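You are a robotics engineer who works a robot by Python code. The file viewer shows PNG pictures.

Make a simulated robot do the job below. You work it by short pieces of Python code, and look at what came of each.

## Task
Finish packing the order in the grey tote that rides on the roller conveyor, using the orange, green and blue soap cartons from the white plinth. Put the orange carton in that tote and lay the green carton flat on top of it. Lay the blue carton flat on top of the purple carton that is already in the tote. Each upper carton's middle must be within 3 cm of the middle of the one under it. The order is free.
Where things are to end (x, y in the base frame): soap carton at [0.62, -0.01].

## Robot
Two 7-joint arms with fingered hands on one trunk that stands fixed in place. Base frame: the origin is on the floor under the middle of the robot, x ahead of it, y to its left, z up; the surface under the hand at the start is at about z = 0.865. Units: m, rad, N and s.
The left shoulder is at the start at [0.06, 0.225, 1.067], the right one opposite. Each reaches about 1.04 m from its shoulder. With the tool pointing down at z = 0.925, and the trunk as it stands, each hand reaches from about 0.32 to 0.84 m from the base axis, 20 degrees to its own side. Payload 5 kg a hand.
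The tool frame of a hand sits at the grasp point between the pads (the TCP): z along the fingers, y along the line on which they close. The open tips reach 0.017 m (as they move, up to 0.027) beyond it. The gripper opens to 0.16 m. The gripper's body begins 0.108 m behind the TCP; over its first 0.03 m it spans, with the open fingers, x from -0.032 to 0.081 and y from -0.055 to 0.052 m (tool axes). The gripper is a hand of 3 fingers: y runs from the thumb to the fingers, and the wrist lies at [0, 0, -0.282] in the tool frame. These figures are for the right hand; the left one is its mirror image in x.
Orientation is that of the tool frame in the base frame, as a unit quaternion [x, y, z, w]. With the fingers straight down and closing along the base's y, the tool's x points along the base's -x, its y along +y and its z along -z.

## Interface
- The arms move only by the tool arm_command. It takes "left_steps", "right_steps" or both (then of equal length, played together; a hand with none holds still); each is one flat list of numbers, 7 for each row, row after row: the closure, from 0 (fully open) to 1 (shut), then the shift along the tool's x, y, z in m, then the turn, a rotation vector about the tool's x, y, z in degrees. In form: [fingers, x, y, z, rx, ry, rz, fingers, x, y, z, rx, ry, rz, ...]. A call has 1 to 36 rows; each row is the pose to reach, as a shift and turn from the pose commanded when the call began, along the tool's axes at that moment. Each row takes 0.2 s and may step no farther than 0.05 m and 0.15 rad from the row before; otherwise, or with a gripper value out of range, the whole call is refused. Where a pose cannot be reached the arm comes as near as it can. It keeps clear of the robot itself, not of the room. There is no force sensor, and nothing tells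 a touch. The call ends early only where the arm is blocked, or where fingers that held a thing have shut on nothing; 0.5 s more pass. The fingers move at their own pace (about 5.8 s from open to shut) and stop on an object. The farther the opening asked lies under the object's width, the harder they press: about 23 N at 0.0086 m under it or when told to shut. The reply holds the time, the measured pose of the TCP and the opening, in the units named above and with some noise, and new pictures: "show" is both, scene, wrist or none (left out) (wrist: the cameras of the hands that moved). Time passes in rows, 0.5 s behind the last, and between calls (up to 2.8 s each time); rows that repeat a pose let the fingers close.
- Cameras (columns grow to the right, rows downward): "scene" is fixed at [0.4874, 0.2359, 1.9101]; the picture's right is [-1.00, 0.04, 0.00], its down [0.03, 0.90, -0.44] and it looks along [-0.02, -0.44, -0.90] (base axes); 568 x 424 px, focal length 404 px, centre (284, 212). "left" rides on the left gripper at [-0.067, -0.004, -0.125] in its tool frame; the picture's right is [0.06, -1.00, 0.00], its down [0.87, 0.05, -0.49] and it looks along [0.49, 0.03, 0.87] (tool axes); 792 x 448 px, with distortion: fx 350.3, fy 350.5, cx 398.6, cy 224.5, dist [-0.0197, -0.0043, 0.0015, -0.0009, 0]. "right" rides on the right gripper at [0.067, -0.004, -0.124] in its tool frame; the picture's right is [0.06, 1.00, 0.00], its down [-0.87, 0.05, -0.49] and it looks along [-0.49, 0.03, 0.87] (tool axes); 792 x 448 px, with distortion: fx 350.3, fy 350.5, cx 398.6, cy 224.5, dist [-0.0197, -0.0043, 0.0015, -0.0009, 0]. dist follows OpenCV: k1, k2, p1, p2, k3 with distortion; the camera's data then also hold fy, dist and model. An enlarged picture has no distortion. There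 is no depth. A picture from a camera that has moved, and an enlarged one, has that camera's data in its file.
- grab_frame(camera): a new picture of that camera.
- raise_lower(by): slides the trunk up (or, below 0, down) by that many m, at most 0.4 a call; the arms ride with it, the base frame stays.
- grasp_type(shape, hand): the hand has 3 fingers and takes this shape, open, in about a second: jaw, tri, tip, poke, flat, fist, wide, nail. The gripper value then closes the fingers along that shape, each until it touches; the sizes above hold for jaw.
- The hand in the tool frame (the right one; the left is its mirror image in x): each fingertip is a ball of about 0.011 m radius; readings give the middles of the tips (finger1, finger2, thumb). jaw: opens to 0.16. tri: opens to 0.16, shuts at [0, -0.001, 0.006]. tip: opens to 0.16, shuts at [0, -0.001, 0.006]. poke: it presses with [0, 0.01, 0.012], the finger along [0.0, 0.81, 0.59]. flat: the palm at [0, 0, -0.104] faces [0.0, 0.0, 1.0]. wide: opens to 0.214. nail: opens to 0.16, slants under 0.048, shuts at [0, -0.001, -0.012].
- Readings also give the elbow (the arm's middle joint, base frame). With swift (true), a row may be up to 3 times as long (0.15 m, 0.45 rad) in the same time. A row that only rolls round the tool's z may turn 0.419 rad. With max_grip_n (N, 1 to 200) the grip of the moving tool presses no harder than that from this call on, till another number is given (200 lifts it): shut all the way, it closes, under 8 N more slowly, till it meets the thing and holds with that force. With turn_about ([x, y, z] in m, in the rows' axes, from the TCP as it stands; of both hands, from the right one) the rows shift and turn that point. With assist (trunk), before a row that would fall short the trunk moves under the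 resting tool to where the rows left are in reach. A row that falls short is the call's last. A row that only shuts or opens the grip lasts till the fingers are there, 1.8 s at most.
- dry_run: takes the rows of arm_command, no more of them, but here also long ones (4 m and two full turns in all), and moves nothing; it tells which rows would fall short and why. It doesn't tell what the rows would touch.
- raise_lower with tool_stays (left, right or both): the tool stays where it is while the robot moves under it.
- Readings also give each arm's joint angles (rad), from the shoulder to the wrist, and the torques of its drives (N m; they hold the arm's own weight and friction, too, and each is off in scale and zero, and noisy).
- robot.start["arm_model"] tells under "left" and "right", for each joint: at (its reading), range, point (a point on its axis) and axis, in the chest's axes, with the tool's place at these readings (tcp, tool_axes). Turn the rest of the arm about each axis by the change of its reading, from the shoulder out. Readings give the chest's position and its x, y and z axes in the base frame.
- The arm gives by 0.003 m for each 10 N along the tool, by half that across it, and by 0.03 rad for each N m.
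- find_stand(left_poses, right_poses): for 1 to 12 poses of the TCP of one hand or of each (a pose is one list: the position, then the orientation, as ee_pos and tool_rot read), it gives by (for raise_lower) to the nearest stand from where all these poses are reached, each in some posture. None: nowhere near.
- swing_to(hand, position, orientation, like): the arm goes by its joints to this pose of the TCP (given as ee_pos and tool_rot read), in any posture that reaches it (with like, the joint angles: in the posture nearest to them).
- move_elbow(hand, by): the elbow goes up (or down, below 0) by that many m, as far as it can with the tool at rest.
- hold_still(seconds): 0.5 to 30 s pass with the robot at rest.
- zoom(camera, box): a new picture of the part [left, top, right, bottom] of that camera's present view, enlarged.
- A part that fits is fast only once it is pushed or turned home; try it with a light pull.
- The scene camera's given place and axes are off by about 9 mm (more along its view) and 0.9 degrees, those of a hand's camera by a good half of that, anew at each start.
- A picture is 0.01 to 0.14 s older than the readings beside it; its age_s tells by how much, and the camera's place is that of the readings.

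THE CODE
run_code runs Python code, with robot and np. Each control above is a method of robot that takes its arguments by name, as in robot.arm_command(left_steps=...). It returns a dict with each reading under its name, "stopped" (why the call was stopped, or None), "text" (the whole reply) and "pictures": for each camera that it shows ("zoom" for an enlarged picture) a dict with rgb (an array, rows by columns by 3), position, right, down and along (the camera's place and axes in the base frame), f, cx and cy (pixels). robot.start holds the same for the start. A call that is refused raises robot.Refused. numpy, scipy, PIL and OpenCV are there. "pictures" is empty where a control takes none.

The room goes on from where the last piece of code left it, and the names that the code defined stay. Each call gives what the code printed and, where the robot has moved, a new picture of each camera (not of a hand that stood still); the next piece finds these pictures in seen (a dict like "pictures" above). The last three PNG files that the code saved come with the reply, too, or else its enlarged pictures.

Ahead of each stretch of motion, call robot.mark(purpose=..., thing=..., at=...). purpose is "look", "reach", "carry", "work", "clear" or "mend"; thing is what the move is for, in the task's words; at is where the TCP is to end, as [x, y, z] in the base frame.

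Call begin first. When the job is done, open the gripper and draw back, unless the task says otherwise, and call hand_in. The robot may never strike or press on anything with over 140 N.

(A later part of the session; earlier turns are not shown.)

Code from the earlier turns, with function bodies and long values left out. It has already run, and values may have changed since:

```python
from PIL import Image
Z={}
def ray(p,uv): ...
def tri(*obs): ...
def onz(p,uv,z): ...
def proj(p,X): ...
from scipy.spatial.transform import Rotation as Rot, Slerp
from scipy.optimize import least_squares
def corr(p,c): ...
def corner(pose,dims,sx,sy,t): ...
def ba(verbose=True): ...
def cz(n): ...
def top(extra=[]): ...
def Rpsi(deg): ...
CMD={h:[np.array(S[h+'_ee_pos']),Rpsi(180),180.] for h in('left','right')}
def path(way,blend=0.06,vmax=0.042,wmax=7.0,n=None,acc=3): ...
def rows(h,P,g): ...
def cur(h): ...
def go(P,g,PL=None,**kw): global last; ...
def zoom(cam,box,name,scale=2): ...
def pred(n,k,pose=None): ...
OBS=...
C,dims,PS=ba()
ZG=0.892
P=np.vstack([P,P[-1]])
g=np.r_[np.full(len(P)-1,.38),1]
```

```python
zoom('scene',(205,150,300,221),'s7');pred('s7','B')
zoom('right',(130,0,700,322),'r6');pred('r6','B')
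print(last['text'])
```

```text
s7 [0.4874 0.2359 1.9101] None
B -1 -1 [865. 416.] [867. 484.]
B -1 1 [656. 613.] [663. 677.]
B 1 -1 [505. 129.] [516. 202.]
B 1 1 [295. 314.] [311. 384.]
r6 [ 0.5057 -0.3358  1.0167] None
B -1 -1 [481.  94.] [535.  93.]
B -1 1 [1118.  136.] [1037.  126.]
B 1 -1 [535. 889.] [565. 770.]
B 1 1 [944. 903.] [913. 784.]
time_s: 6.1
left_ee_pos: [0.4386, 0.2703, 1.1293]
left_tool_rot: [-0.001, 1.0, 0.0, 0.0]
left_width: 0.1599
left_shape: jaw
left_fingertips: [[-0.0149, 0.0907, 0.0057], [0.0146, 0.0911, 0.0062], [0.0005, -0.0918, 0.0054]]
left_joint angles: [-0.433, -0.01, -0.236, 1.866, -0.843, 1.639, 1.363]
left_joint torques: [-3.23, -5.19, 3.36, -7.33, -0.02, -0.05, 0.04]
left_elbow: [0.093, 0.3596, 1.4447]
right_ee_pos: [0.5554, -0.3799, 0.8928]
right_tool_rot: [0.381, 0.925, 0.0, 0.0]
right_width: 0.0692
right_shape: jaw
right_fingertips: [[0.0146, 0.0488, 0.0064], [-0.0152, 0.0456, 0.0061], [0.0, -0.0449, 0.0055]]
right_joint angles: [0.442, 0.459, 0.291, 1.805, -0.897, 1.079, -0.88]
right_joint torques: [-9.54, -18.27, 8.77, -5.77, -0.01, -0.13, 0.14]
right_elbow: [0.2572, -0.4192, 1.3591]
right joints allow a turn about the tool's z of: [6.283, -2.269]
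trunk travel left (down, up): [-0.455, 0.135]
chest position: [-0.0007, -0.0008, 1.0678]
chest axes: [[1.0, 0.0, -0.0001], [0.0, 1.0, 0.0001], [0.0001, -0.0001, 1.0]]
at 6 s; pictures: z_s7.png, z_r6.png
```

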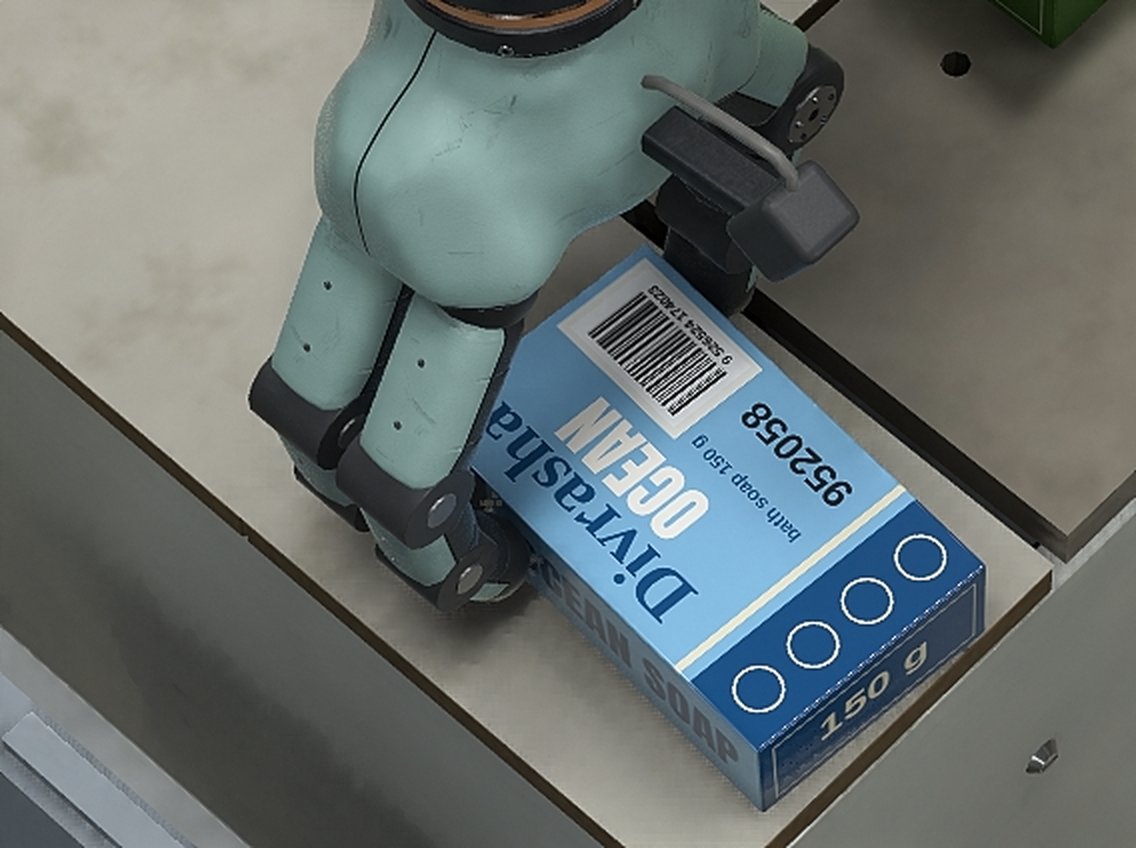

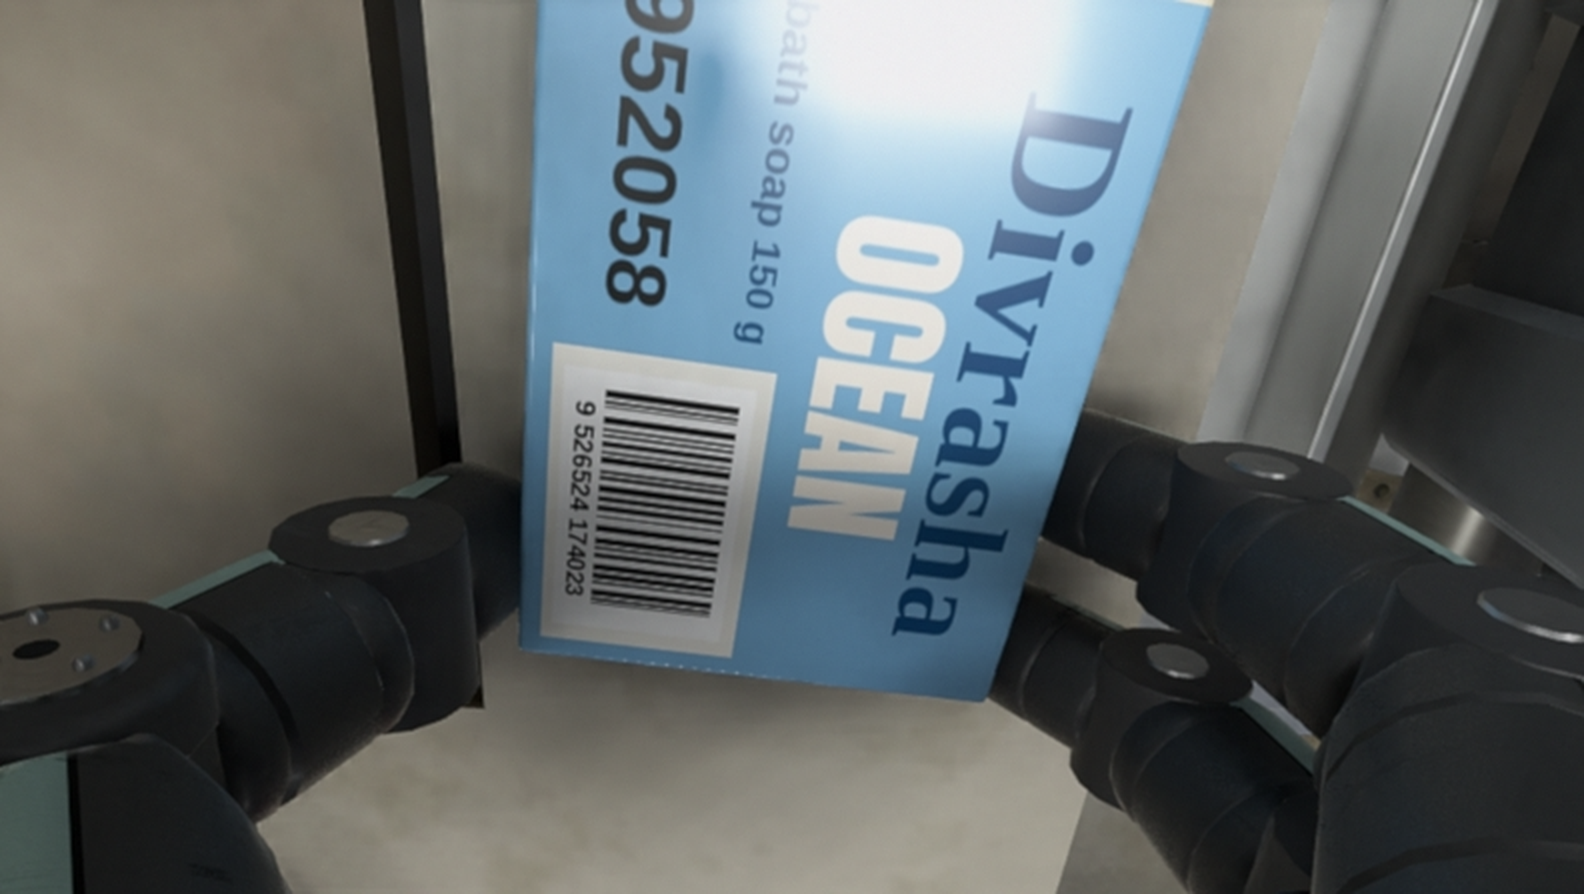

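```python
def fitpose(obs,init,freez=False):
    def res(x):
        ps=[x[0],x[1],x[2] if freez else init[2],x[3]]
        return np.concatenate([proj(cz(n),corner(ps,dims,sx,sy,t))-uv for sx,sy,t,n,uv in obs])
    s=least_squares(res,np.array(init,float),x_scale=.01);x=s.x
    if not freez:x[2]=init[2]
    print(x[:3],np.degrees(x[3]),'res',res(x).round(1));return x
ob=[(1,-1,1,'s7',(646,246)),(-1,-1,1,'s7',(985,566)),(-1,1,1,'s7',(758,752)),(-1,1,0,'s7',(763,812)),(1,-1,1,'r6',(518,651)),(1,1,1,'r6',(987,702))]
B2=fitpose(ob,PS['B']);fitpose(ob[:4],PS['B']);fitpose(ob[4:],PS['B']);fitpose(ob,PS['B'],True)
print(CMD['right'][1].inv().apply(B2[:3]-last['right_ee_pos']))
```

```text
[ 0.5279 -0.3437  0.8707] -49.68292997011989 res [ 1.6 -3.   1.4 -1.5 -0.5 -1.1 -0.5  0.8  1.7 -2.3  1.2  1.5]
[ 0.5282 -0.3434  0.8707] -49.47751755881648 res [-0.3 -1.5  0.9 -1.  -0.3  0.2 -0.3  2.1]
[ 0.5274 -0.3444  0.8707] -49.13818170093834 res [-0. -0.  0.  0.]
[ 0.5281 -0.344   0.8701] -49.597002000551896 res [ 0.8 -2.6  0.9 -1.7 -0.5 -1.1 -0.5  0.8  2.4 -2.4 -0.3  0.6]
[0.045  0.0063 0.0221]
at 6 s; pictures: none, as the robot has not moved
```

```python
psi=np.degrees(B2[3])+180
tgt=[B2[0]+.0015,B2[1]-.0015,ZG,psi]
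robot.mark(purpose='mend',thing='blue soap carton',at=[float(x) for x in tgt[:3]])
P=path([cur('right'),tgt],vmax=.02,acc=1.5)
P=np.vstack([cur('right'),P,P[-1]]);g=np.r_[np.full(len(P)-1,.38),1]
r=go(P,g)
```

```text
stopped None t 10.6 cmd [  0.5294  -0.3452   0.892  130.3171] err [-0.0013  0.0027  0.001 ] rot err [-0.1522 -0.0559 -0.2677]
  right_width 0.0692
  right_fingertips [[0.0147, 0.044, 0.0062], [-0.0146, 0.0443, 0.0057], [0.0003, -0.0479, 0.0039]]
  right_joint angles [0.386, 0.407, 0.284, 1.937, -0.892, 1.012, -0.675]
  right_joint torques [-8.89, -17.34, 8.58, -5.52, 0.03, -0.13, 0.09]
  right_elbow [0.2426, -0.4059, 1.3763]
  chest position [-0.0007, -0.0007, 1.0678]
at 11 s; pictures: scene, right
```

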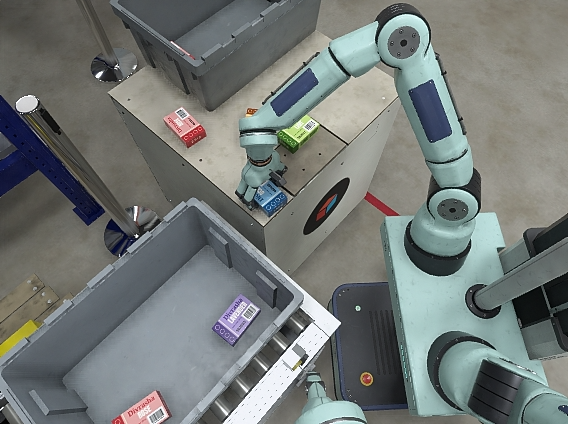

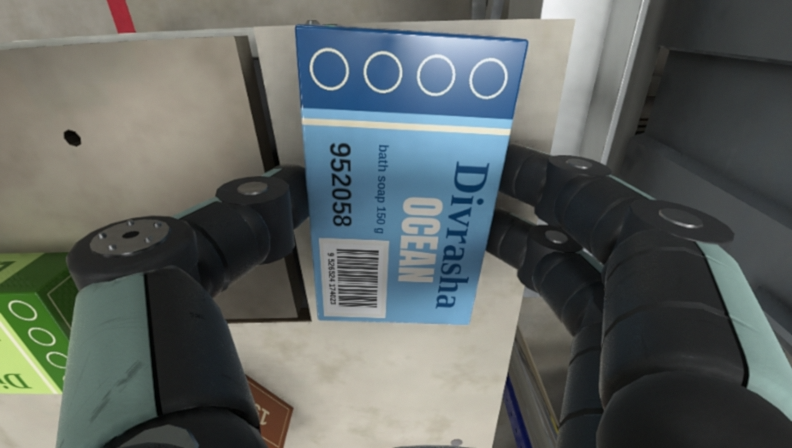

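```python
def keep(name,cam='right'):
    p=dict(seen[cam]);p['cam']=cam;Z[name]=p
keep('h1')
ob=[(-1,-1,1,'h1',(296,25)),(-1,1,1,'h1',(529,40)),(1,-1,1,'h1',(316,320)),(1,1,1,'h1',(469,325))]
Bh=fitpose(ob,B2,True);print(Rot.from_quat(last['right_tool_rot']).inv().apply(Bh[:3]-last['right_ee_pos']))
Pp=PS['P'];psiP=np.degrees(Pp[3])+180
robot.mark(purpose='carry',thing='blue soap carton',at=[float(Pp[0]),float(Pp[1]),0.80])
c=cur('right')
P=path([c,[c[0],c[1],1.07,c[3]-12],[Pp[0]+.002,Pp[1]-.003,1.07,psiP],[Pp[0]+.002,Pp[1]-.003,.87,psiP]],blend=[.10,.07])
print(P)
print(robot.dry_run(right_steps=rows('right',P,1))['text'])
```

```text
[ 0.5262 -0.3442  0.8696] -49.730142299945555 res [-1.3 -0.2  0.9  0.9  1.  -0.8 -0.4 -0.2]
[ 0.     -0.0025  0.0234]
[[  0.5294  -0.3452   0.8986 129.8701]
 [  0.5294  -0.3452   0.9185 128.5293]
 [  0.5294  -0.3452   0.9517 126.2945]
 [  0.5298  -0.344    0.9914 123.3541]
 [  0.5328  -0.3326   1.0291 118.4891]
 [  0.5391  -0.3089   1.055  111.8933]
 [  0.5468  -0.2803   1.0667 105.2634]
 [  0.5551  -0.249    1.07    98.6336]
 [  0.5638  -0.2166   1.07    92.0038]
 [  0.5724  -0.1842   1.07    85.3739]
 [  0.5811  -0.1518   1.07    78.7441]
 [  0.5897  -0.1194   1.07    72.1143]
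 [  0.5984  -0.087    1.07    65.4845]
 [  0.607   -0.0546   1.0669  58.8546]
 [  0.6151  -0.0243   1.0466  52.6582]
 [  0.6182  -0.0127   1.0092  50.2713]
 [  0.6183  -0.0123   0.9694  50.1984]
 [  0.6183  -0.0123   0.9297  50.1984]
 [  0.6183  -0.0123   0.8965  50.1984]
 [  0.6183  -0.0123   0.8766  50.1984]
 [  0.6183  -0.0123   0.87    50.1984]]
every row is in reach
right fingertips at the last pose, as now bent (base frame): [[0.661, -0.027, 0.865], [0.642, -0.05, 0.865], [0.581, 0.02, 0.867]]
at 11 s; pictures: scene
```

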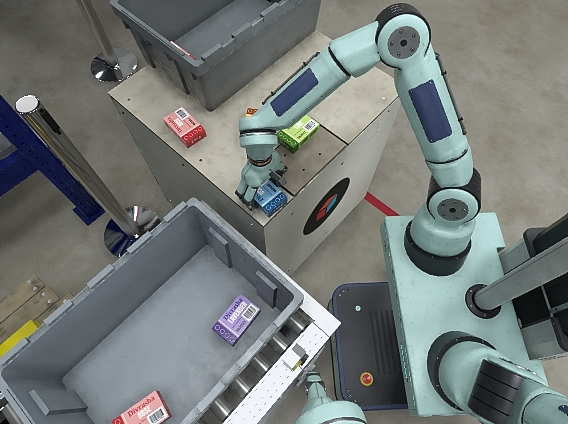

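```python
r=go(P,1)
zoom('scene',(180,270,294,355),'s8');pred('s8','P')
```

```text
stopped None t 15.3 cmd [ 0.6183 -0.0123  0.87   50.1984] err [-0.0002  0.0012 -0.0013] rot err [ 0.0552  0.1524 -0.1439]
  right_width 0.069
  right_fingertips [[0.0147, 0.044, 0.0062], [-0.0146, 0.0443, 0.0057], [0.0003, -0.0468, 0.0051]]
  right_joint angles [-0.22, 0.88, 0.265, 1.511, -0.955, 1.199, 1.176]
  right_joint torques [-11.76, -22.04, 9.23, -6.63, -0.01, -0.2, 0.14]
  right_elbow [0.3841, -0.2254, 1.3093]
  chest position [-0.0007, -0.0006, 1.0681]
s8 [0.4874 0.2359 1.9101] None
P -1 -1 [517. 751.] [531. 769.]
P -1 1 [316. 583.] [335. 605.]
P 1 -1 [802. 390.] [808. 417.]
P 1 1 [604. 235.] [615. 265.]
at 15 s; pictures: scene, right, z_s8.png
```

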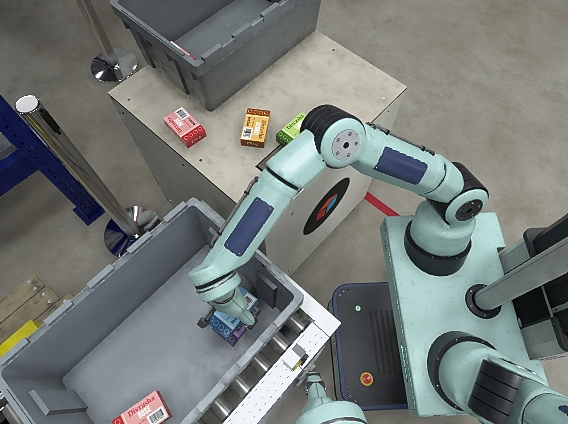

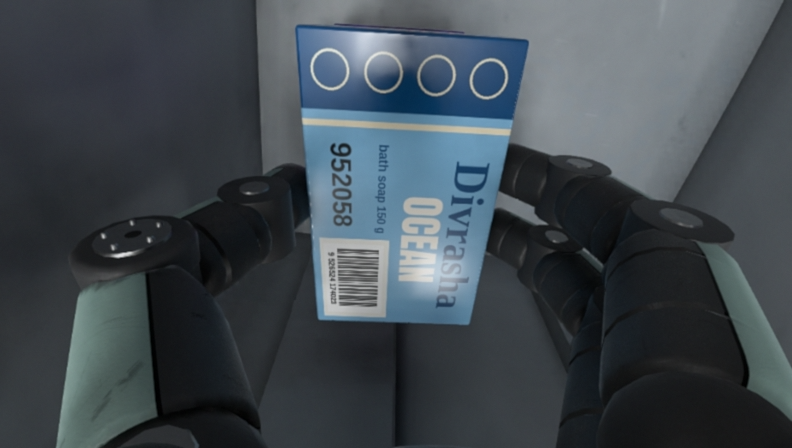

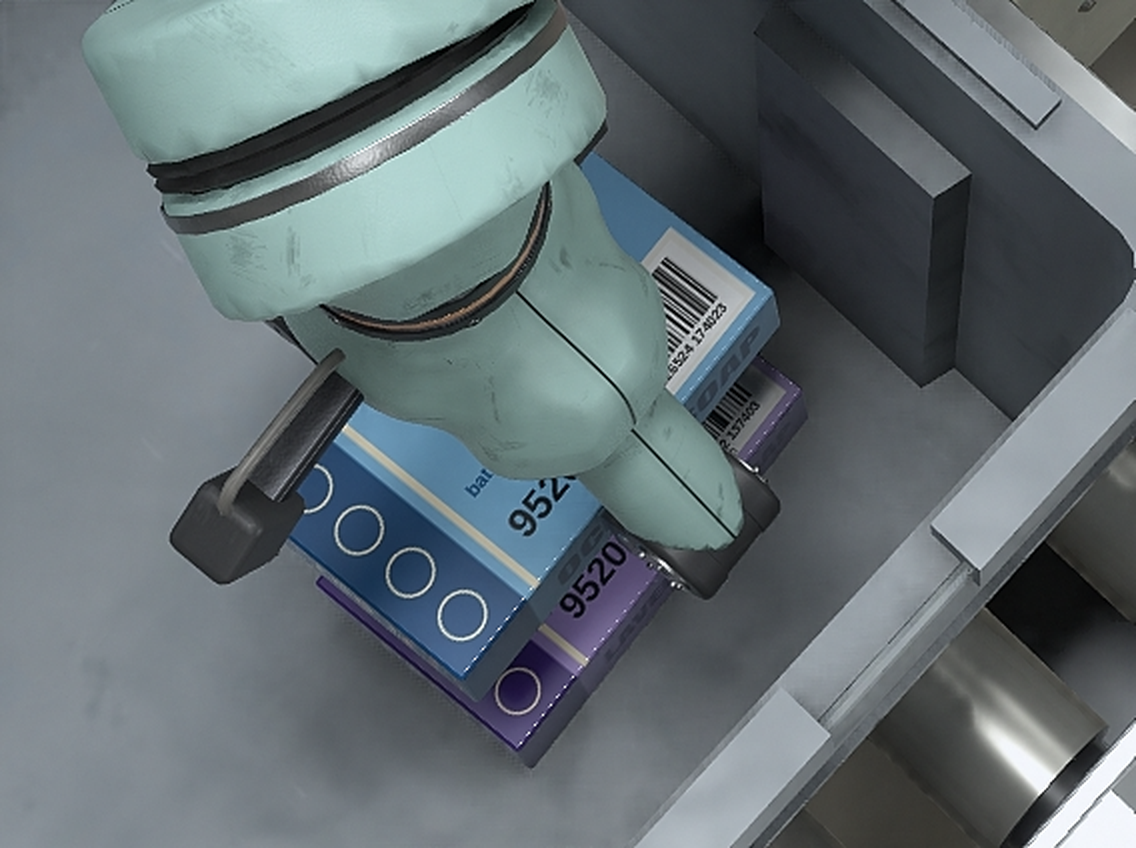

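```python
zoom('right',(280,0,545,150),'r7');pred('r7','P')
keep('h2')
```

```text
r7 [0.6581 0.0432 0.9938] None
P -1 -1 [363. 157.] [406. 157.]
P -1 1 [1120.  207.] [1065.  201.]
P 1 -1 [ 389. 1283.] [ 420. 1168.]
P 1 1 [ 967. 1310.] [ 939. 1194.]
at 15 s; pictures: z_r7.png
```

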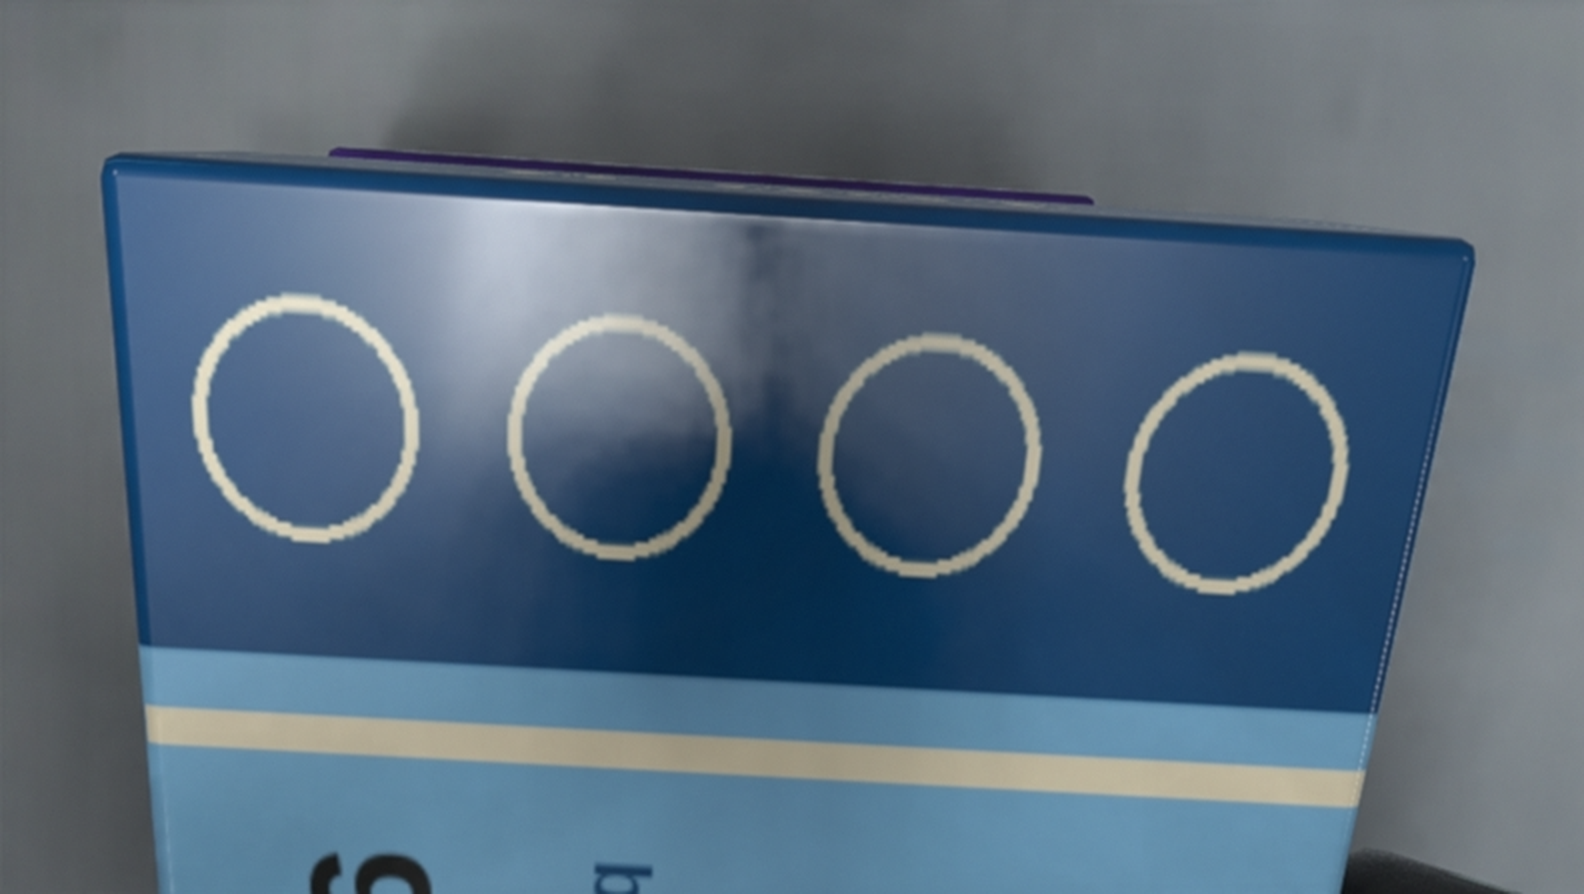

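```python
a=fitpose([(-1,-1,1,'r7',(329,147)),(-1,1,1,'r7',(1095,196))],PS['P'],True)
b=fitpose([(-1,-1,1,'r7',(100,153)),(-1,1,1,'r7',(1479,240))],PS['P']+[0,0,.1,0],True)
b2=fitpose([(-1,-1,1,'h2',(296,25)),(-1,1,1,'h2',(529,40)),(1,-1,1,'h2',(316,320)),(1,1,1,'h2',(469,325))],b,True)
bs=fitpose([(-1,-1,1,'s8',(465,679)),(1,-1,1,'s8',(774,292)),(-1,-1,0,'s8',(480,700)),(1,-1,0,'s8',(780,323))],b,True)
bs=fitpose([(-1,-1,1,'s8',(465,679)),(1,-1,1,'s8',(774,292)),(-1,-1,0,'s8',(480,700)),(1,-1,0,'s8',(780,323))],b)
print(a-b,PS['P']-bs)
```

```text
[ 0.6146 -0.007   0.7467] -129.67548267306444 res [ 0.  0. -0.  0.]
[ 0.6169 -0.0098  0.8473] -129.64765518748342 res [-0.  0. -0.  0.]
[ 0.6167 -0.0098  0.8475] -129.85201747160923 res [-1.1 -0.2  0.7  0.8  1.  -0.8 -0.3  0. ]
[ 0.6187 -0.0132  0.8402] -129.72520267440225 res [-0.8 -0.3 -0.7 -0.2  0.9  0.2  0.7  0.2]
[ 0.618  -0.0118  0.8473] -129.72603250337735 res [-1.9  0.9  0.3 -1.6 -0.   1.5  1.8 -1. ]
[-0.0024  0.0028 -0.1006 -0.0005] [-0.0017  0.0025 -0.1026 -0.0013]
at 15 s; pictures: none, as the robot has not moved
```

```python
c=cur('right')
P=path([c,[c[0]-.002,c[1]+.0027,0.8022,c[3]]],vmax=.02,acc=2.5)
r=go(P,1)
zoom('scene',(180,270,294,355),'s9');pred('s9','P',PS['P']+[0,0,dims[2],0])
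zoom('right',(280,0,545,150),'r8')
```

```text
stopped None t 16.7 cmd [ 0.6163 -0.0096  0.8022 50.1984] err [-0.0004  0.0026  0.0004] rot err [ 0.0552  0.1524 -0.1439]
  right_width 0.069
  right_fingertips [[0.0147, 0.044, 0.0062], [-0.0146, 0.0443, 0.0057], [0.0003, -0.0468, 0.0051]]
  right_joint angles [-0.209, 0.97, 0.229, 1.538, -0.962, 1.058, 1.264]
  right_joint torques [-12.5, -22.7, 9.14, -5.28, 0.0, -0.21, 0.11]
  right_elbow [0.4019, -0.2137, 1.2782]
  chest position [-0.0007, -0.0006, 1.0682]
s9 [0.4874 0.2359 1.9101] None
P -1 -1 [503. 732.] [517. 751.]
P -1 1 [296. 560.] [316. 583.]
P 1 -1 [796. 362.] [802. 390.]
P 1 1 [592. 203.] [604. 235.]
r8 [0.6552 0.0461 0.9269] None
at 17 s; pictures: scene, right, z_s9.png, z_r8.png
```

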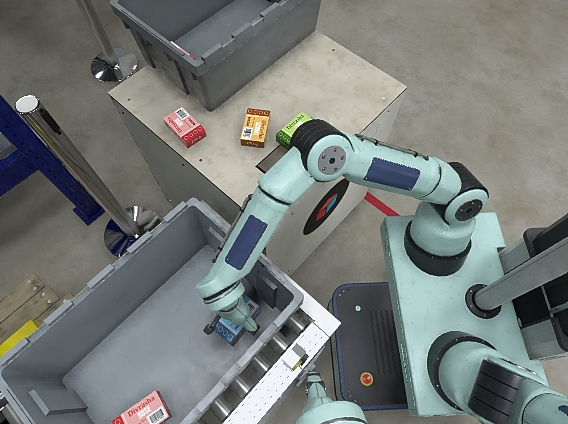

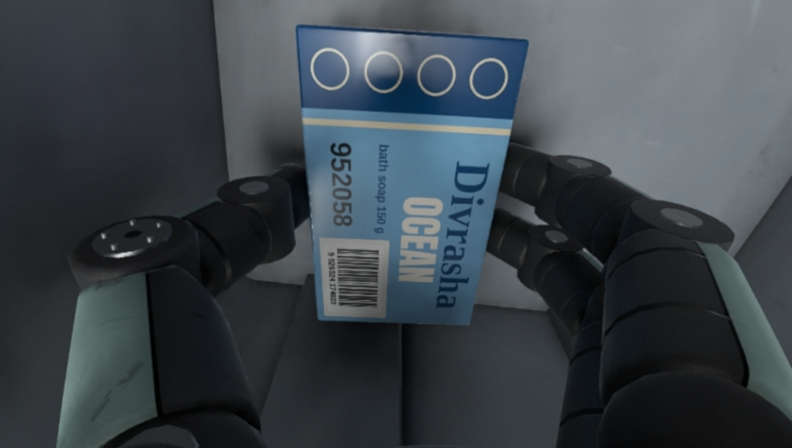

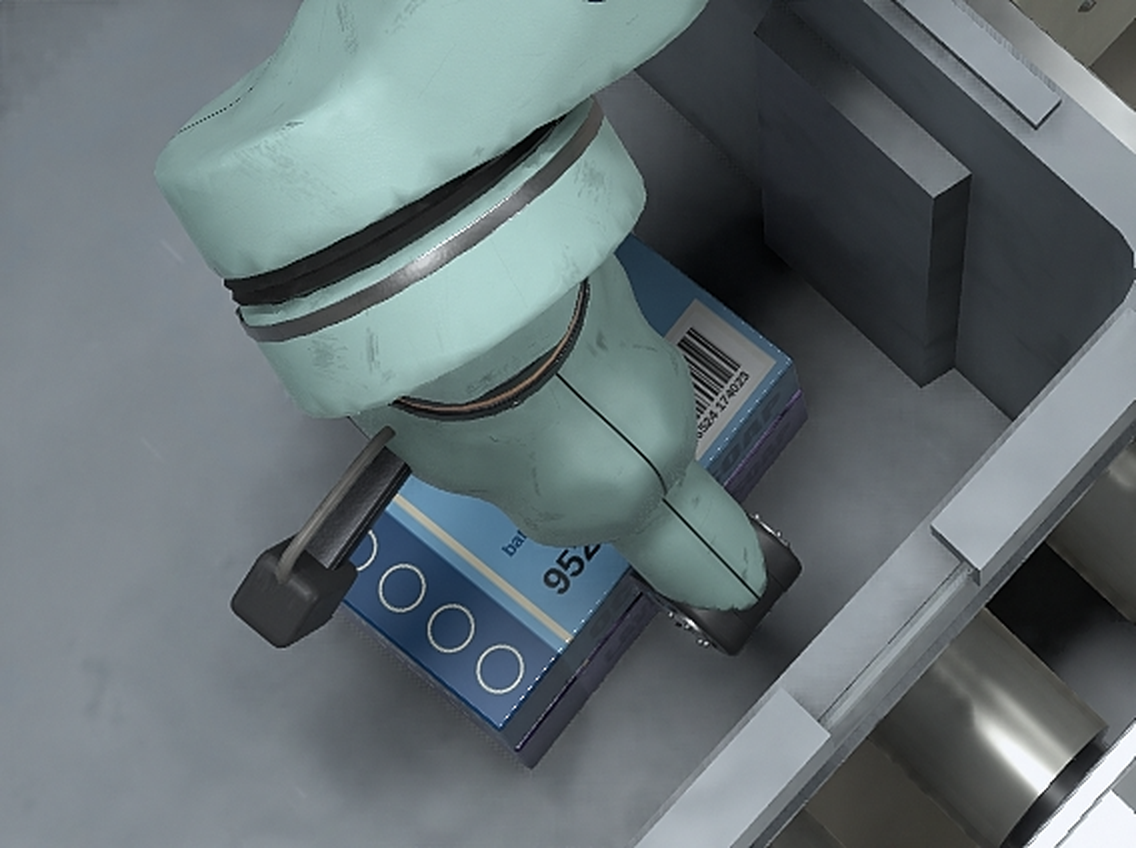

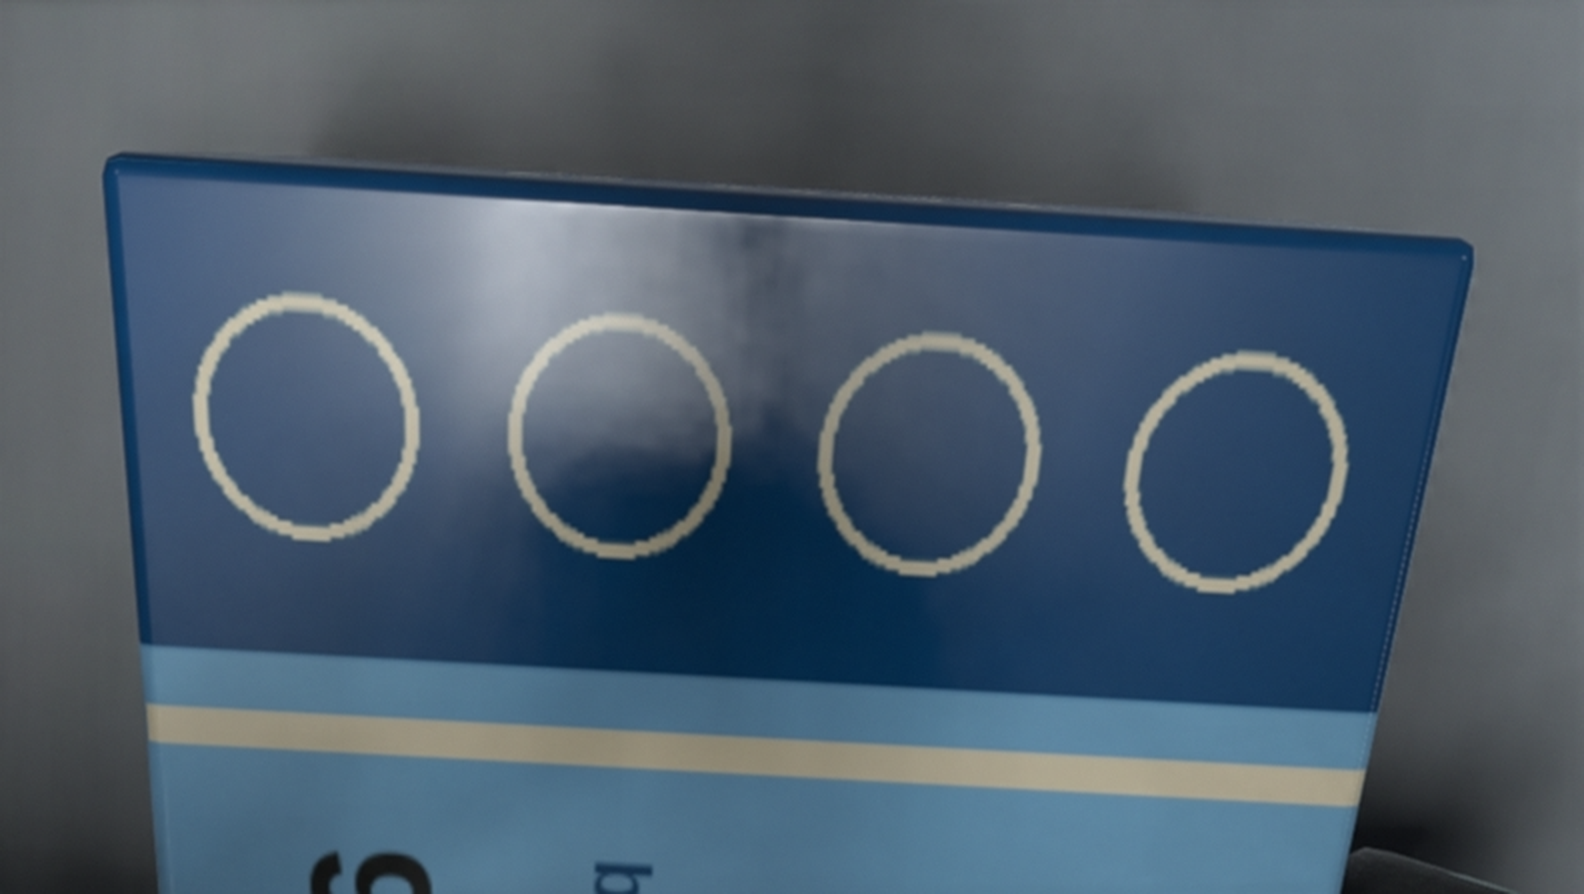

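```python
print('thumb knuckle v',onz(cz('s9'),(772,615),.862)@[.7071,-.7071,0])
c=cur('right')
robot.mark(purpose='clear',thing='blue soap carton',at=[float(c[0]),float(c[1]),1.02])
P=np.vstack([c,path([c,[c[0],c[1],1.02,c[3]]],acc=2.5)])
r=go(P,.40)
zoom('scene',(230,95,325,166),'s10');pred('s10','O');pred('s10','G')
```

```text
thumb knuckle v 0.3603829457622631
stopped None t 20.0 cmd [ 0.6163 -0.0096  1.02   50.1984] err [0.0006 0.0016 0.0001] rot err [ 0.1038  0.0486 -0.1439]
  right_width 0.0943
  right_fingertips [[0.0147, 0.0586, 0.0059], [-0.0156, 0.0578, 0.0064], [0.0002, -0.0601, 0.0045]]
  right_joint angles [-0.314, 0.733, 0.265, 1.333, -0.955, 1.569, 0.944]
  right_joint torques [-10.39, -20.09, 8.04, -7.38, -0.1, 0.01, 0.03]
  right_elbow [0.3385, -0.2236, 1.3595]
  chest position [-0.0007, -0.0005, 1.0675]
s10 [0.4874 0.2359 1.9101] None
O -1 -1 [212. 156.] [222. 239.]
O -1 1 [481. 188.] [484. 270.]
O 1 -1 [123. 525.] [135. 603.]
O 1 1 [403. 559.] [409. 636.]
G -1 -1 [758. 629.] [755. 705.]
G -1 1 [547. 472.] [550. 550.]
G 1 -1 [1070.  344.] [1060.  424.]
G 1 1 [860. 197.] [856. 279.]
at 20 s; pictures: scene, right, z_s10.png
```

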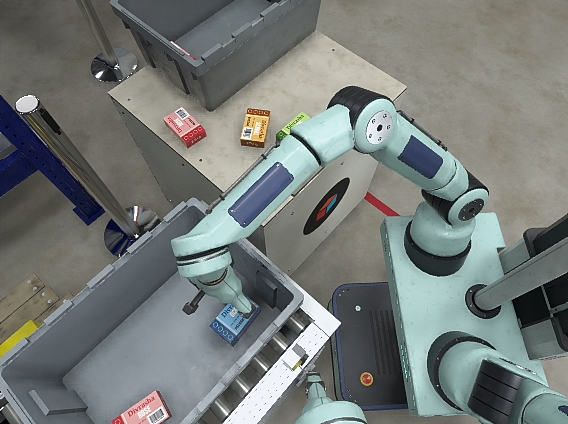

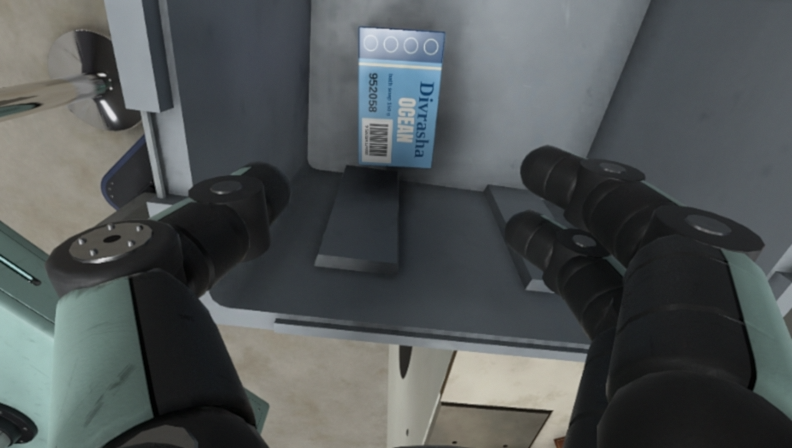

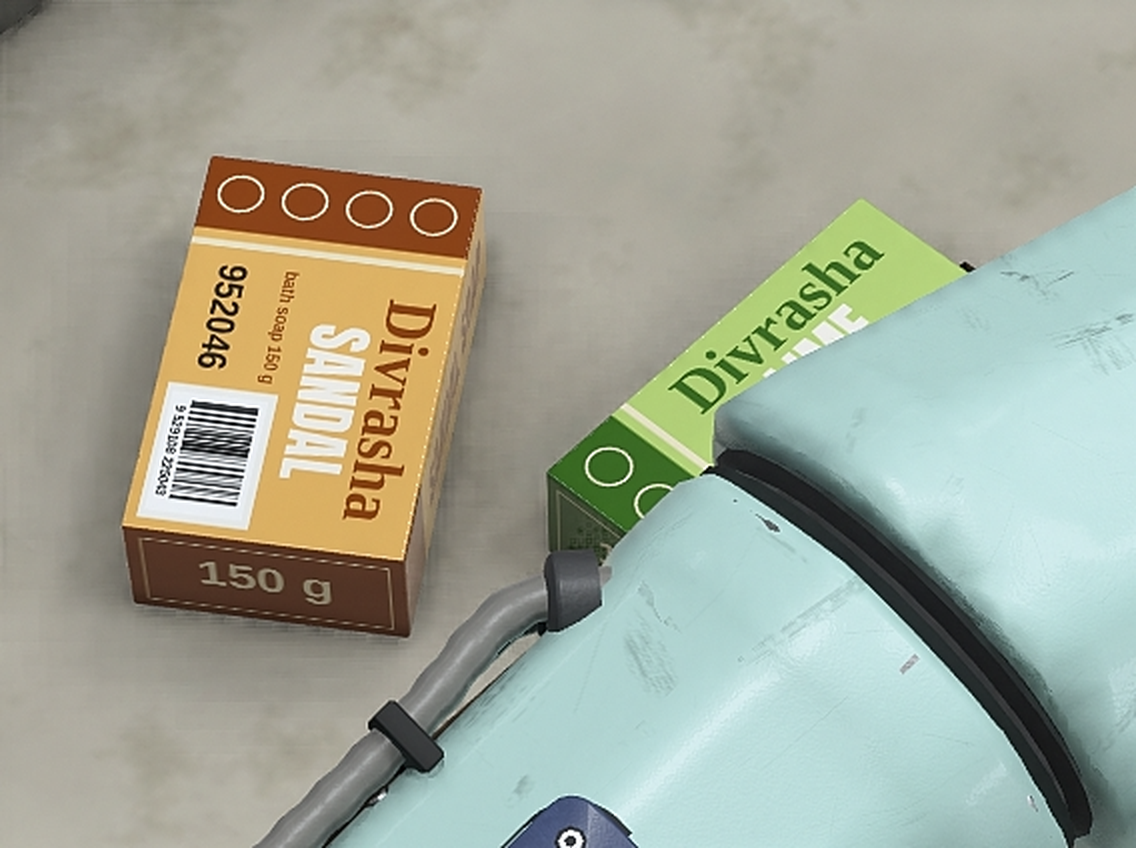

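```python
keep('h3')
Bf=fitpose([(-1,-1,1,'h3',(359,26)),(-1,1,1,'h3',(446,32)),(1,-1,1,'h3',(359,163)),(1,1,1,'h3',(431,168))],PS['P'],True)
O=PS['O'];psiO=np.degrees(O[3]);c=cur('right')
robot.mark(purpose='reach',thing='orange soap carton',at=[float(O[0]),float(O[1]),ZG])
ox,oy=O[0]+.0015,O[1]-.003
P=path([c,[.607,-.09,1.05,54],[.585,-.28,1.05,65],[ox,oy,1.0,psiO],[ox,oy,.94,psiO]],blend=[.06,.1,.06])
print(P)
r=go(P,.38)
zoom('right',(100,0,720,350),'r9');pred('r9','O');pred('r9','G')
```

```text
[ 0.6157 -0.0081  0.7816] -129.9072419397805 res [ 0.7 -0.2 -0.4 -0.2 -0.1  0.8 -0.3 -0.3]
[[ 0.6156 -0.0157  1.0223 50.4879]
 [ 0.6135 -0.0341  1.0291 51.3565]
 [ 0.6099 -0.0652  1.039  52.8764]
 [ 0.6054 -0.1036  1.0468 54.8786]
 [ 0.6009 -0.1426  1.0499 57.0498]
 [ 0.5964 -0.1818  1.05   59.3159]
 [ 0.5918 -0.221   1.0494 61.5419]
 [ 0.5874 -0.2601  1.0475 63.6703]
 [ 0.5829 -0.2992  1.0443 65.7004]
 [ 0.5785 -0.3381  1.0399 67.6326]
 [ 0.5742 -0.3769  1.0343 69.4674]
 [ 0.5698 -0.4156  1.028  71.2516]
 [ 0.5655 -0.4543  1.0217 73.0353]
 [ 0.5612 -0.493   1.0154 74.8191]
 [ 0.5568 -0.5317  1.009  76.6023]
 [ 0.5529 -0.5672  0.9933 78.2365]
 [ 0.551  -0.5844  0.966  79.0297]
 [ 0.5506 -0.5876  0.9466 79.1803]
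 [ 0.5506 -0.5878  0.94   79.1893]]
stopped None t 24.3 cmd [ 0.5506 -0.5878  0.94   79.1893] err [-0.0017  0.0026  0.0003] rot err [ 0.2343 -0.1036 -0.0623]
  right_width 0.0976
  right_fingertips [[0.0153, 0.0594, 0.0052], [-0.0143, 0.0601, 0.0066], [0.0002, -0.0607, 0.0048]]
  right_joint angles [0.623, 0.478, 0.136, 1.407, -0.773, 1.316, -0.534]
  right_joint torques [-9.24, -21.58, 7.49, -6.93, 0.07, -0.19, 0.12]
  right_elbow [0.2392, -0.455, 1.3433]
  chest position [-0.0008, -0.0007, 1.0682]
r9 [ 0.5589 -0.5186  1.0642] None
O -1 -1 [895. 684.] [877. 612.]
O -1 1 [593. 671.] [613. 599.]
O 1 -1 [994. 112.] [953. 108.]
O 1 1 [569.  83.] [599.  84.]
G -1 -1 [-13. -16.] [119.   2.]
G -1 1 [404. 271.] [457. 243.]
G 1 -1 [-162.  529.] [-39. 469.]
G 1 1 [176. 692.] [246. 618.]
at 24 s; pictures: scene, right, z_r9.png
```

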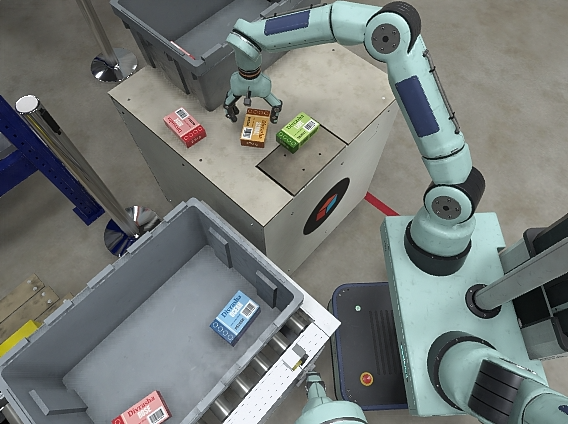

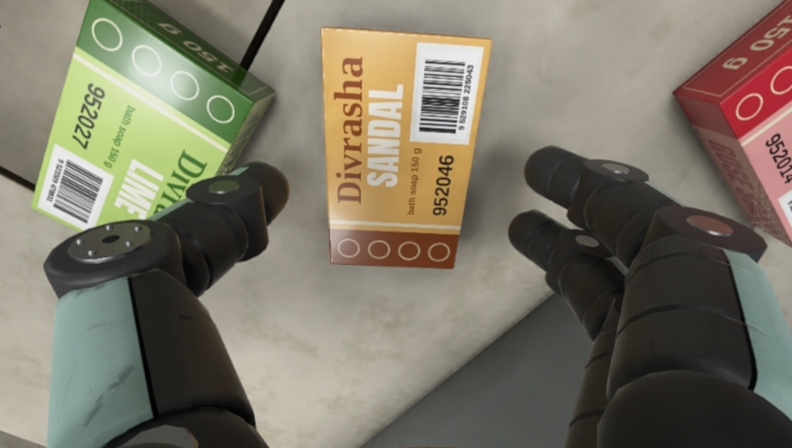

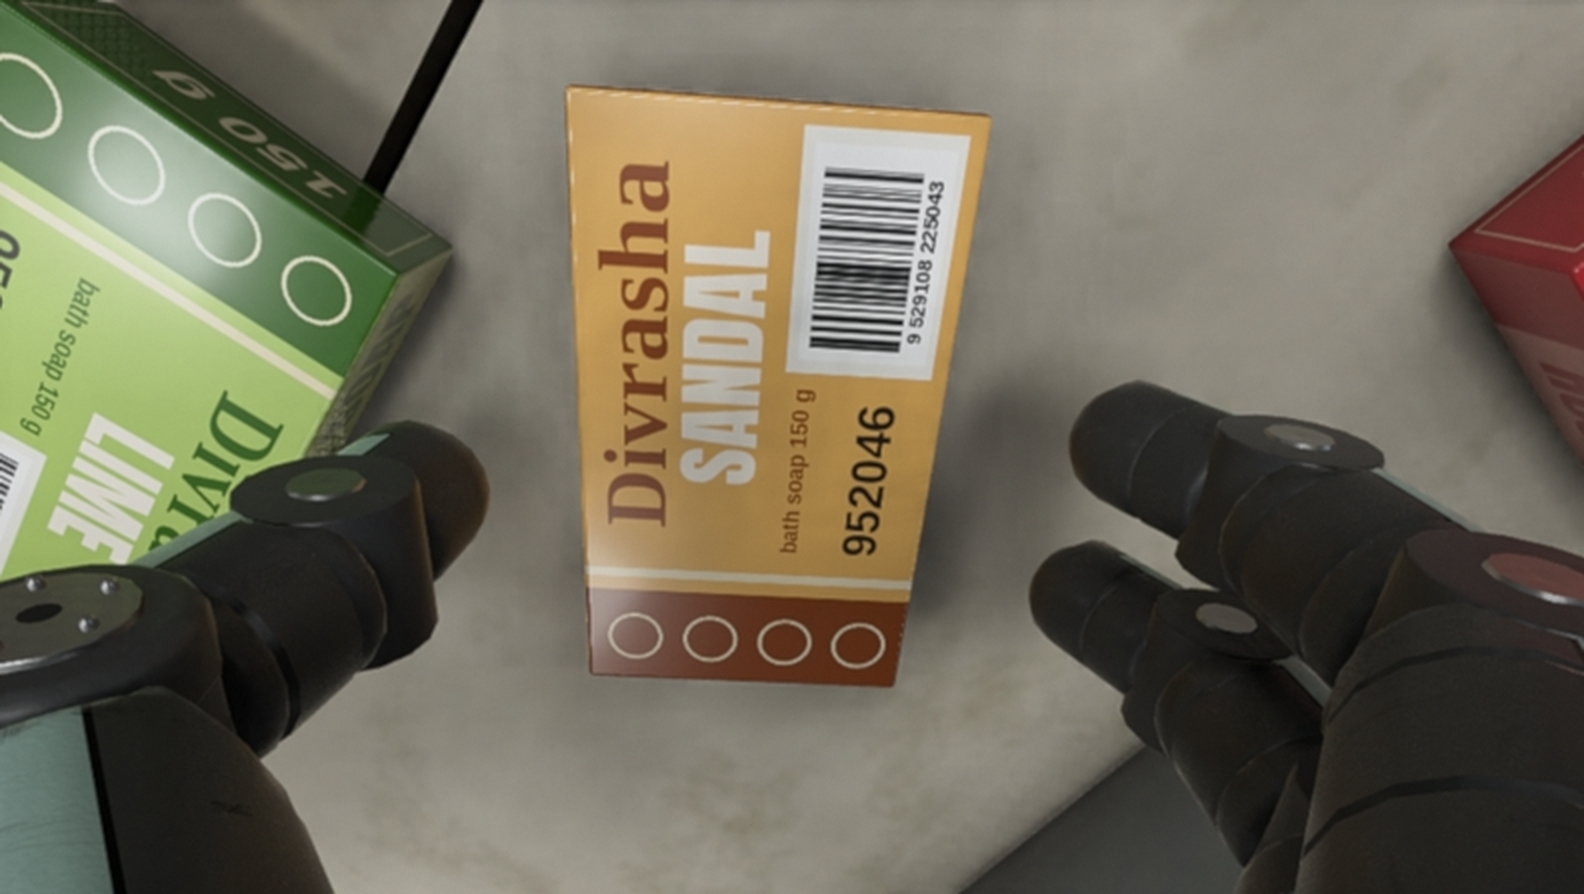

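```python
c=cur('right')
P=path([c,[c[0]+.0005,c[1],ZG,c[3]]],vmax=.025,acc=2)
P=np.vstack([P,P[-1]]);g=np.r_[np.full(len(P)-1,.42),1]
r=go(P,g)
```

```text
stopped None t 27.3 cmd [ 0.5511 -0.5878  0.892  79.1893] err [-0.0005  0.0021 -0.0005] rot err [ 0.1461 -0.1766 -0.0623]
  right_width 0.0689
  right_fingertips [[0.015, 0.0429, 0.0061], [-0.0156, 0.0429, 0.0064], [0.0004, -0.0479, 0.0034]]
  right_joint angles [0.639, 0.531, 0.126, 1.452, -0.752, 1.194, -0.475]
  right_joint torques [-9.34, -22.64, 7.54, -6.93, 0.07, -0.18, 0.09]
  right_elbow [0.2541, -0.4664, 1.3285]
  chest position [-0.0007, -0.0008, 1.0681]
at 27 s; pictures: scene, right
```

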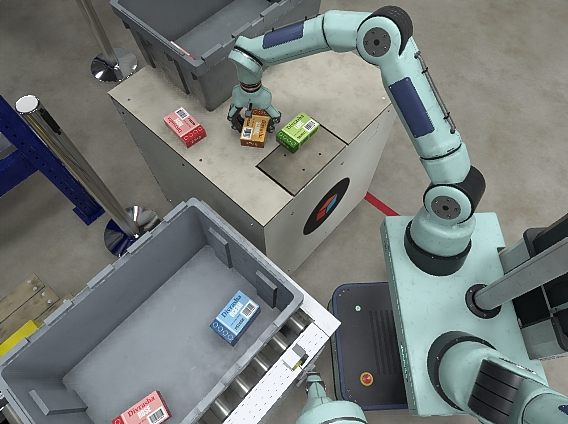

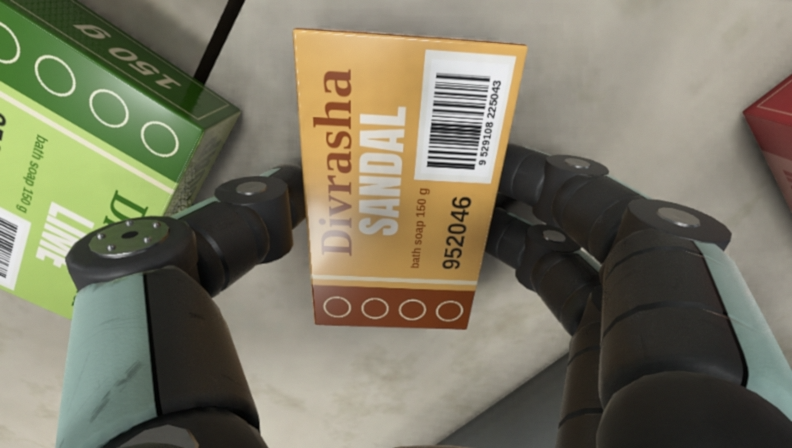

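```python
keep('h4')
Oh=fitpose([(1,1,1,'h4',(293,28)),(1,-1,1,'h4',(527,44)),(-1,1,1,'h4',(314,324)),(-1,-1,1,'h4',(467,329))],PS['O'],True)
print(Rot.from_quat(last['right_tool_rot']).inv().apply(Oh[:3]-last['right_ee_pos']))
zoom('scene',(205,80,300,151),'s11')
p0=np.array(last['right_ee_pos']);R=CMD['right'][1]
for t in[(0,-.07,-.02),(0,-.08,-.06),(0,-.09,-.06),(.015,.07,-.02),(.015,.08,-.06),(.015,.09,-.06)]:print(t,proj(cz('s11'),p0+R.apply(t)).round())
zoom('scene',(100,190,310,347),'s12')
UV=np.array([[.7071,.7071,0],[.7071,-.7071,0]])
```

```text
[ 0.5478 -0.5865  0.8708] 79.05835916746314 res [-1.   0.   0.8  0.6  0.4 -0.7 -0.1 -0.3]
[-0.0014 -0.0027  0.0207]
s11 [0.4874 0.2359 1.9101] None
(0, -0.07, -0.02) [860. 544.]
(0, -0.08, -0.06) [896. 448.]
(0, -0.09, -0.06) [935. 453.]
(0.015, 0.07, -0.02) [323. 527.]
(0.015, 0.08, -0.06) [266. 422.]
(0.015, 0.09, -0.06) [228. 417.]
s12 [0.4874 0.2359 1.9101] None
at 27 s; pictures: z_s11.png, z_s12.png
```

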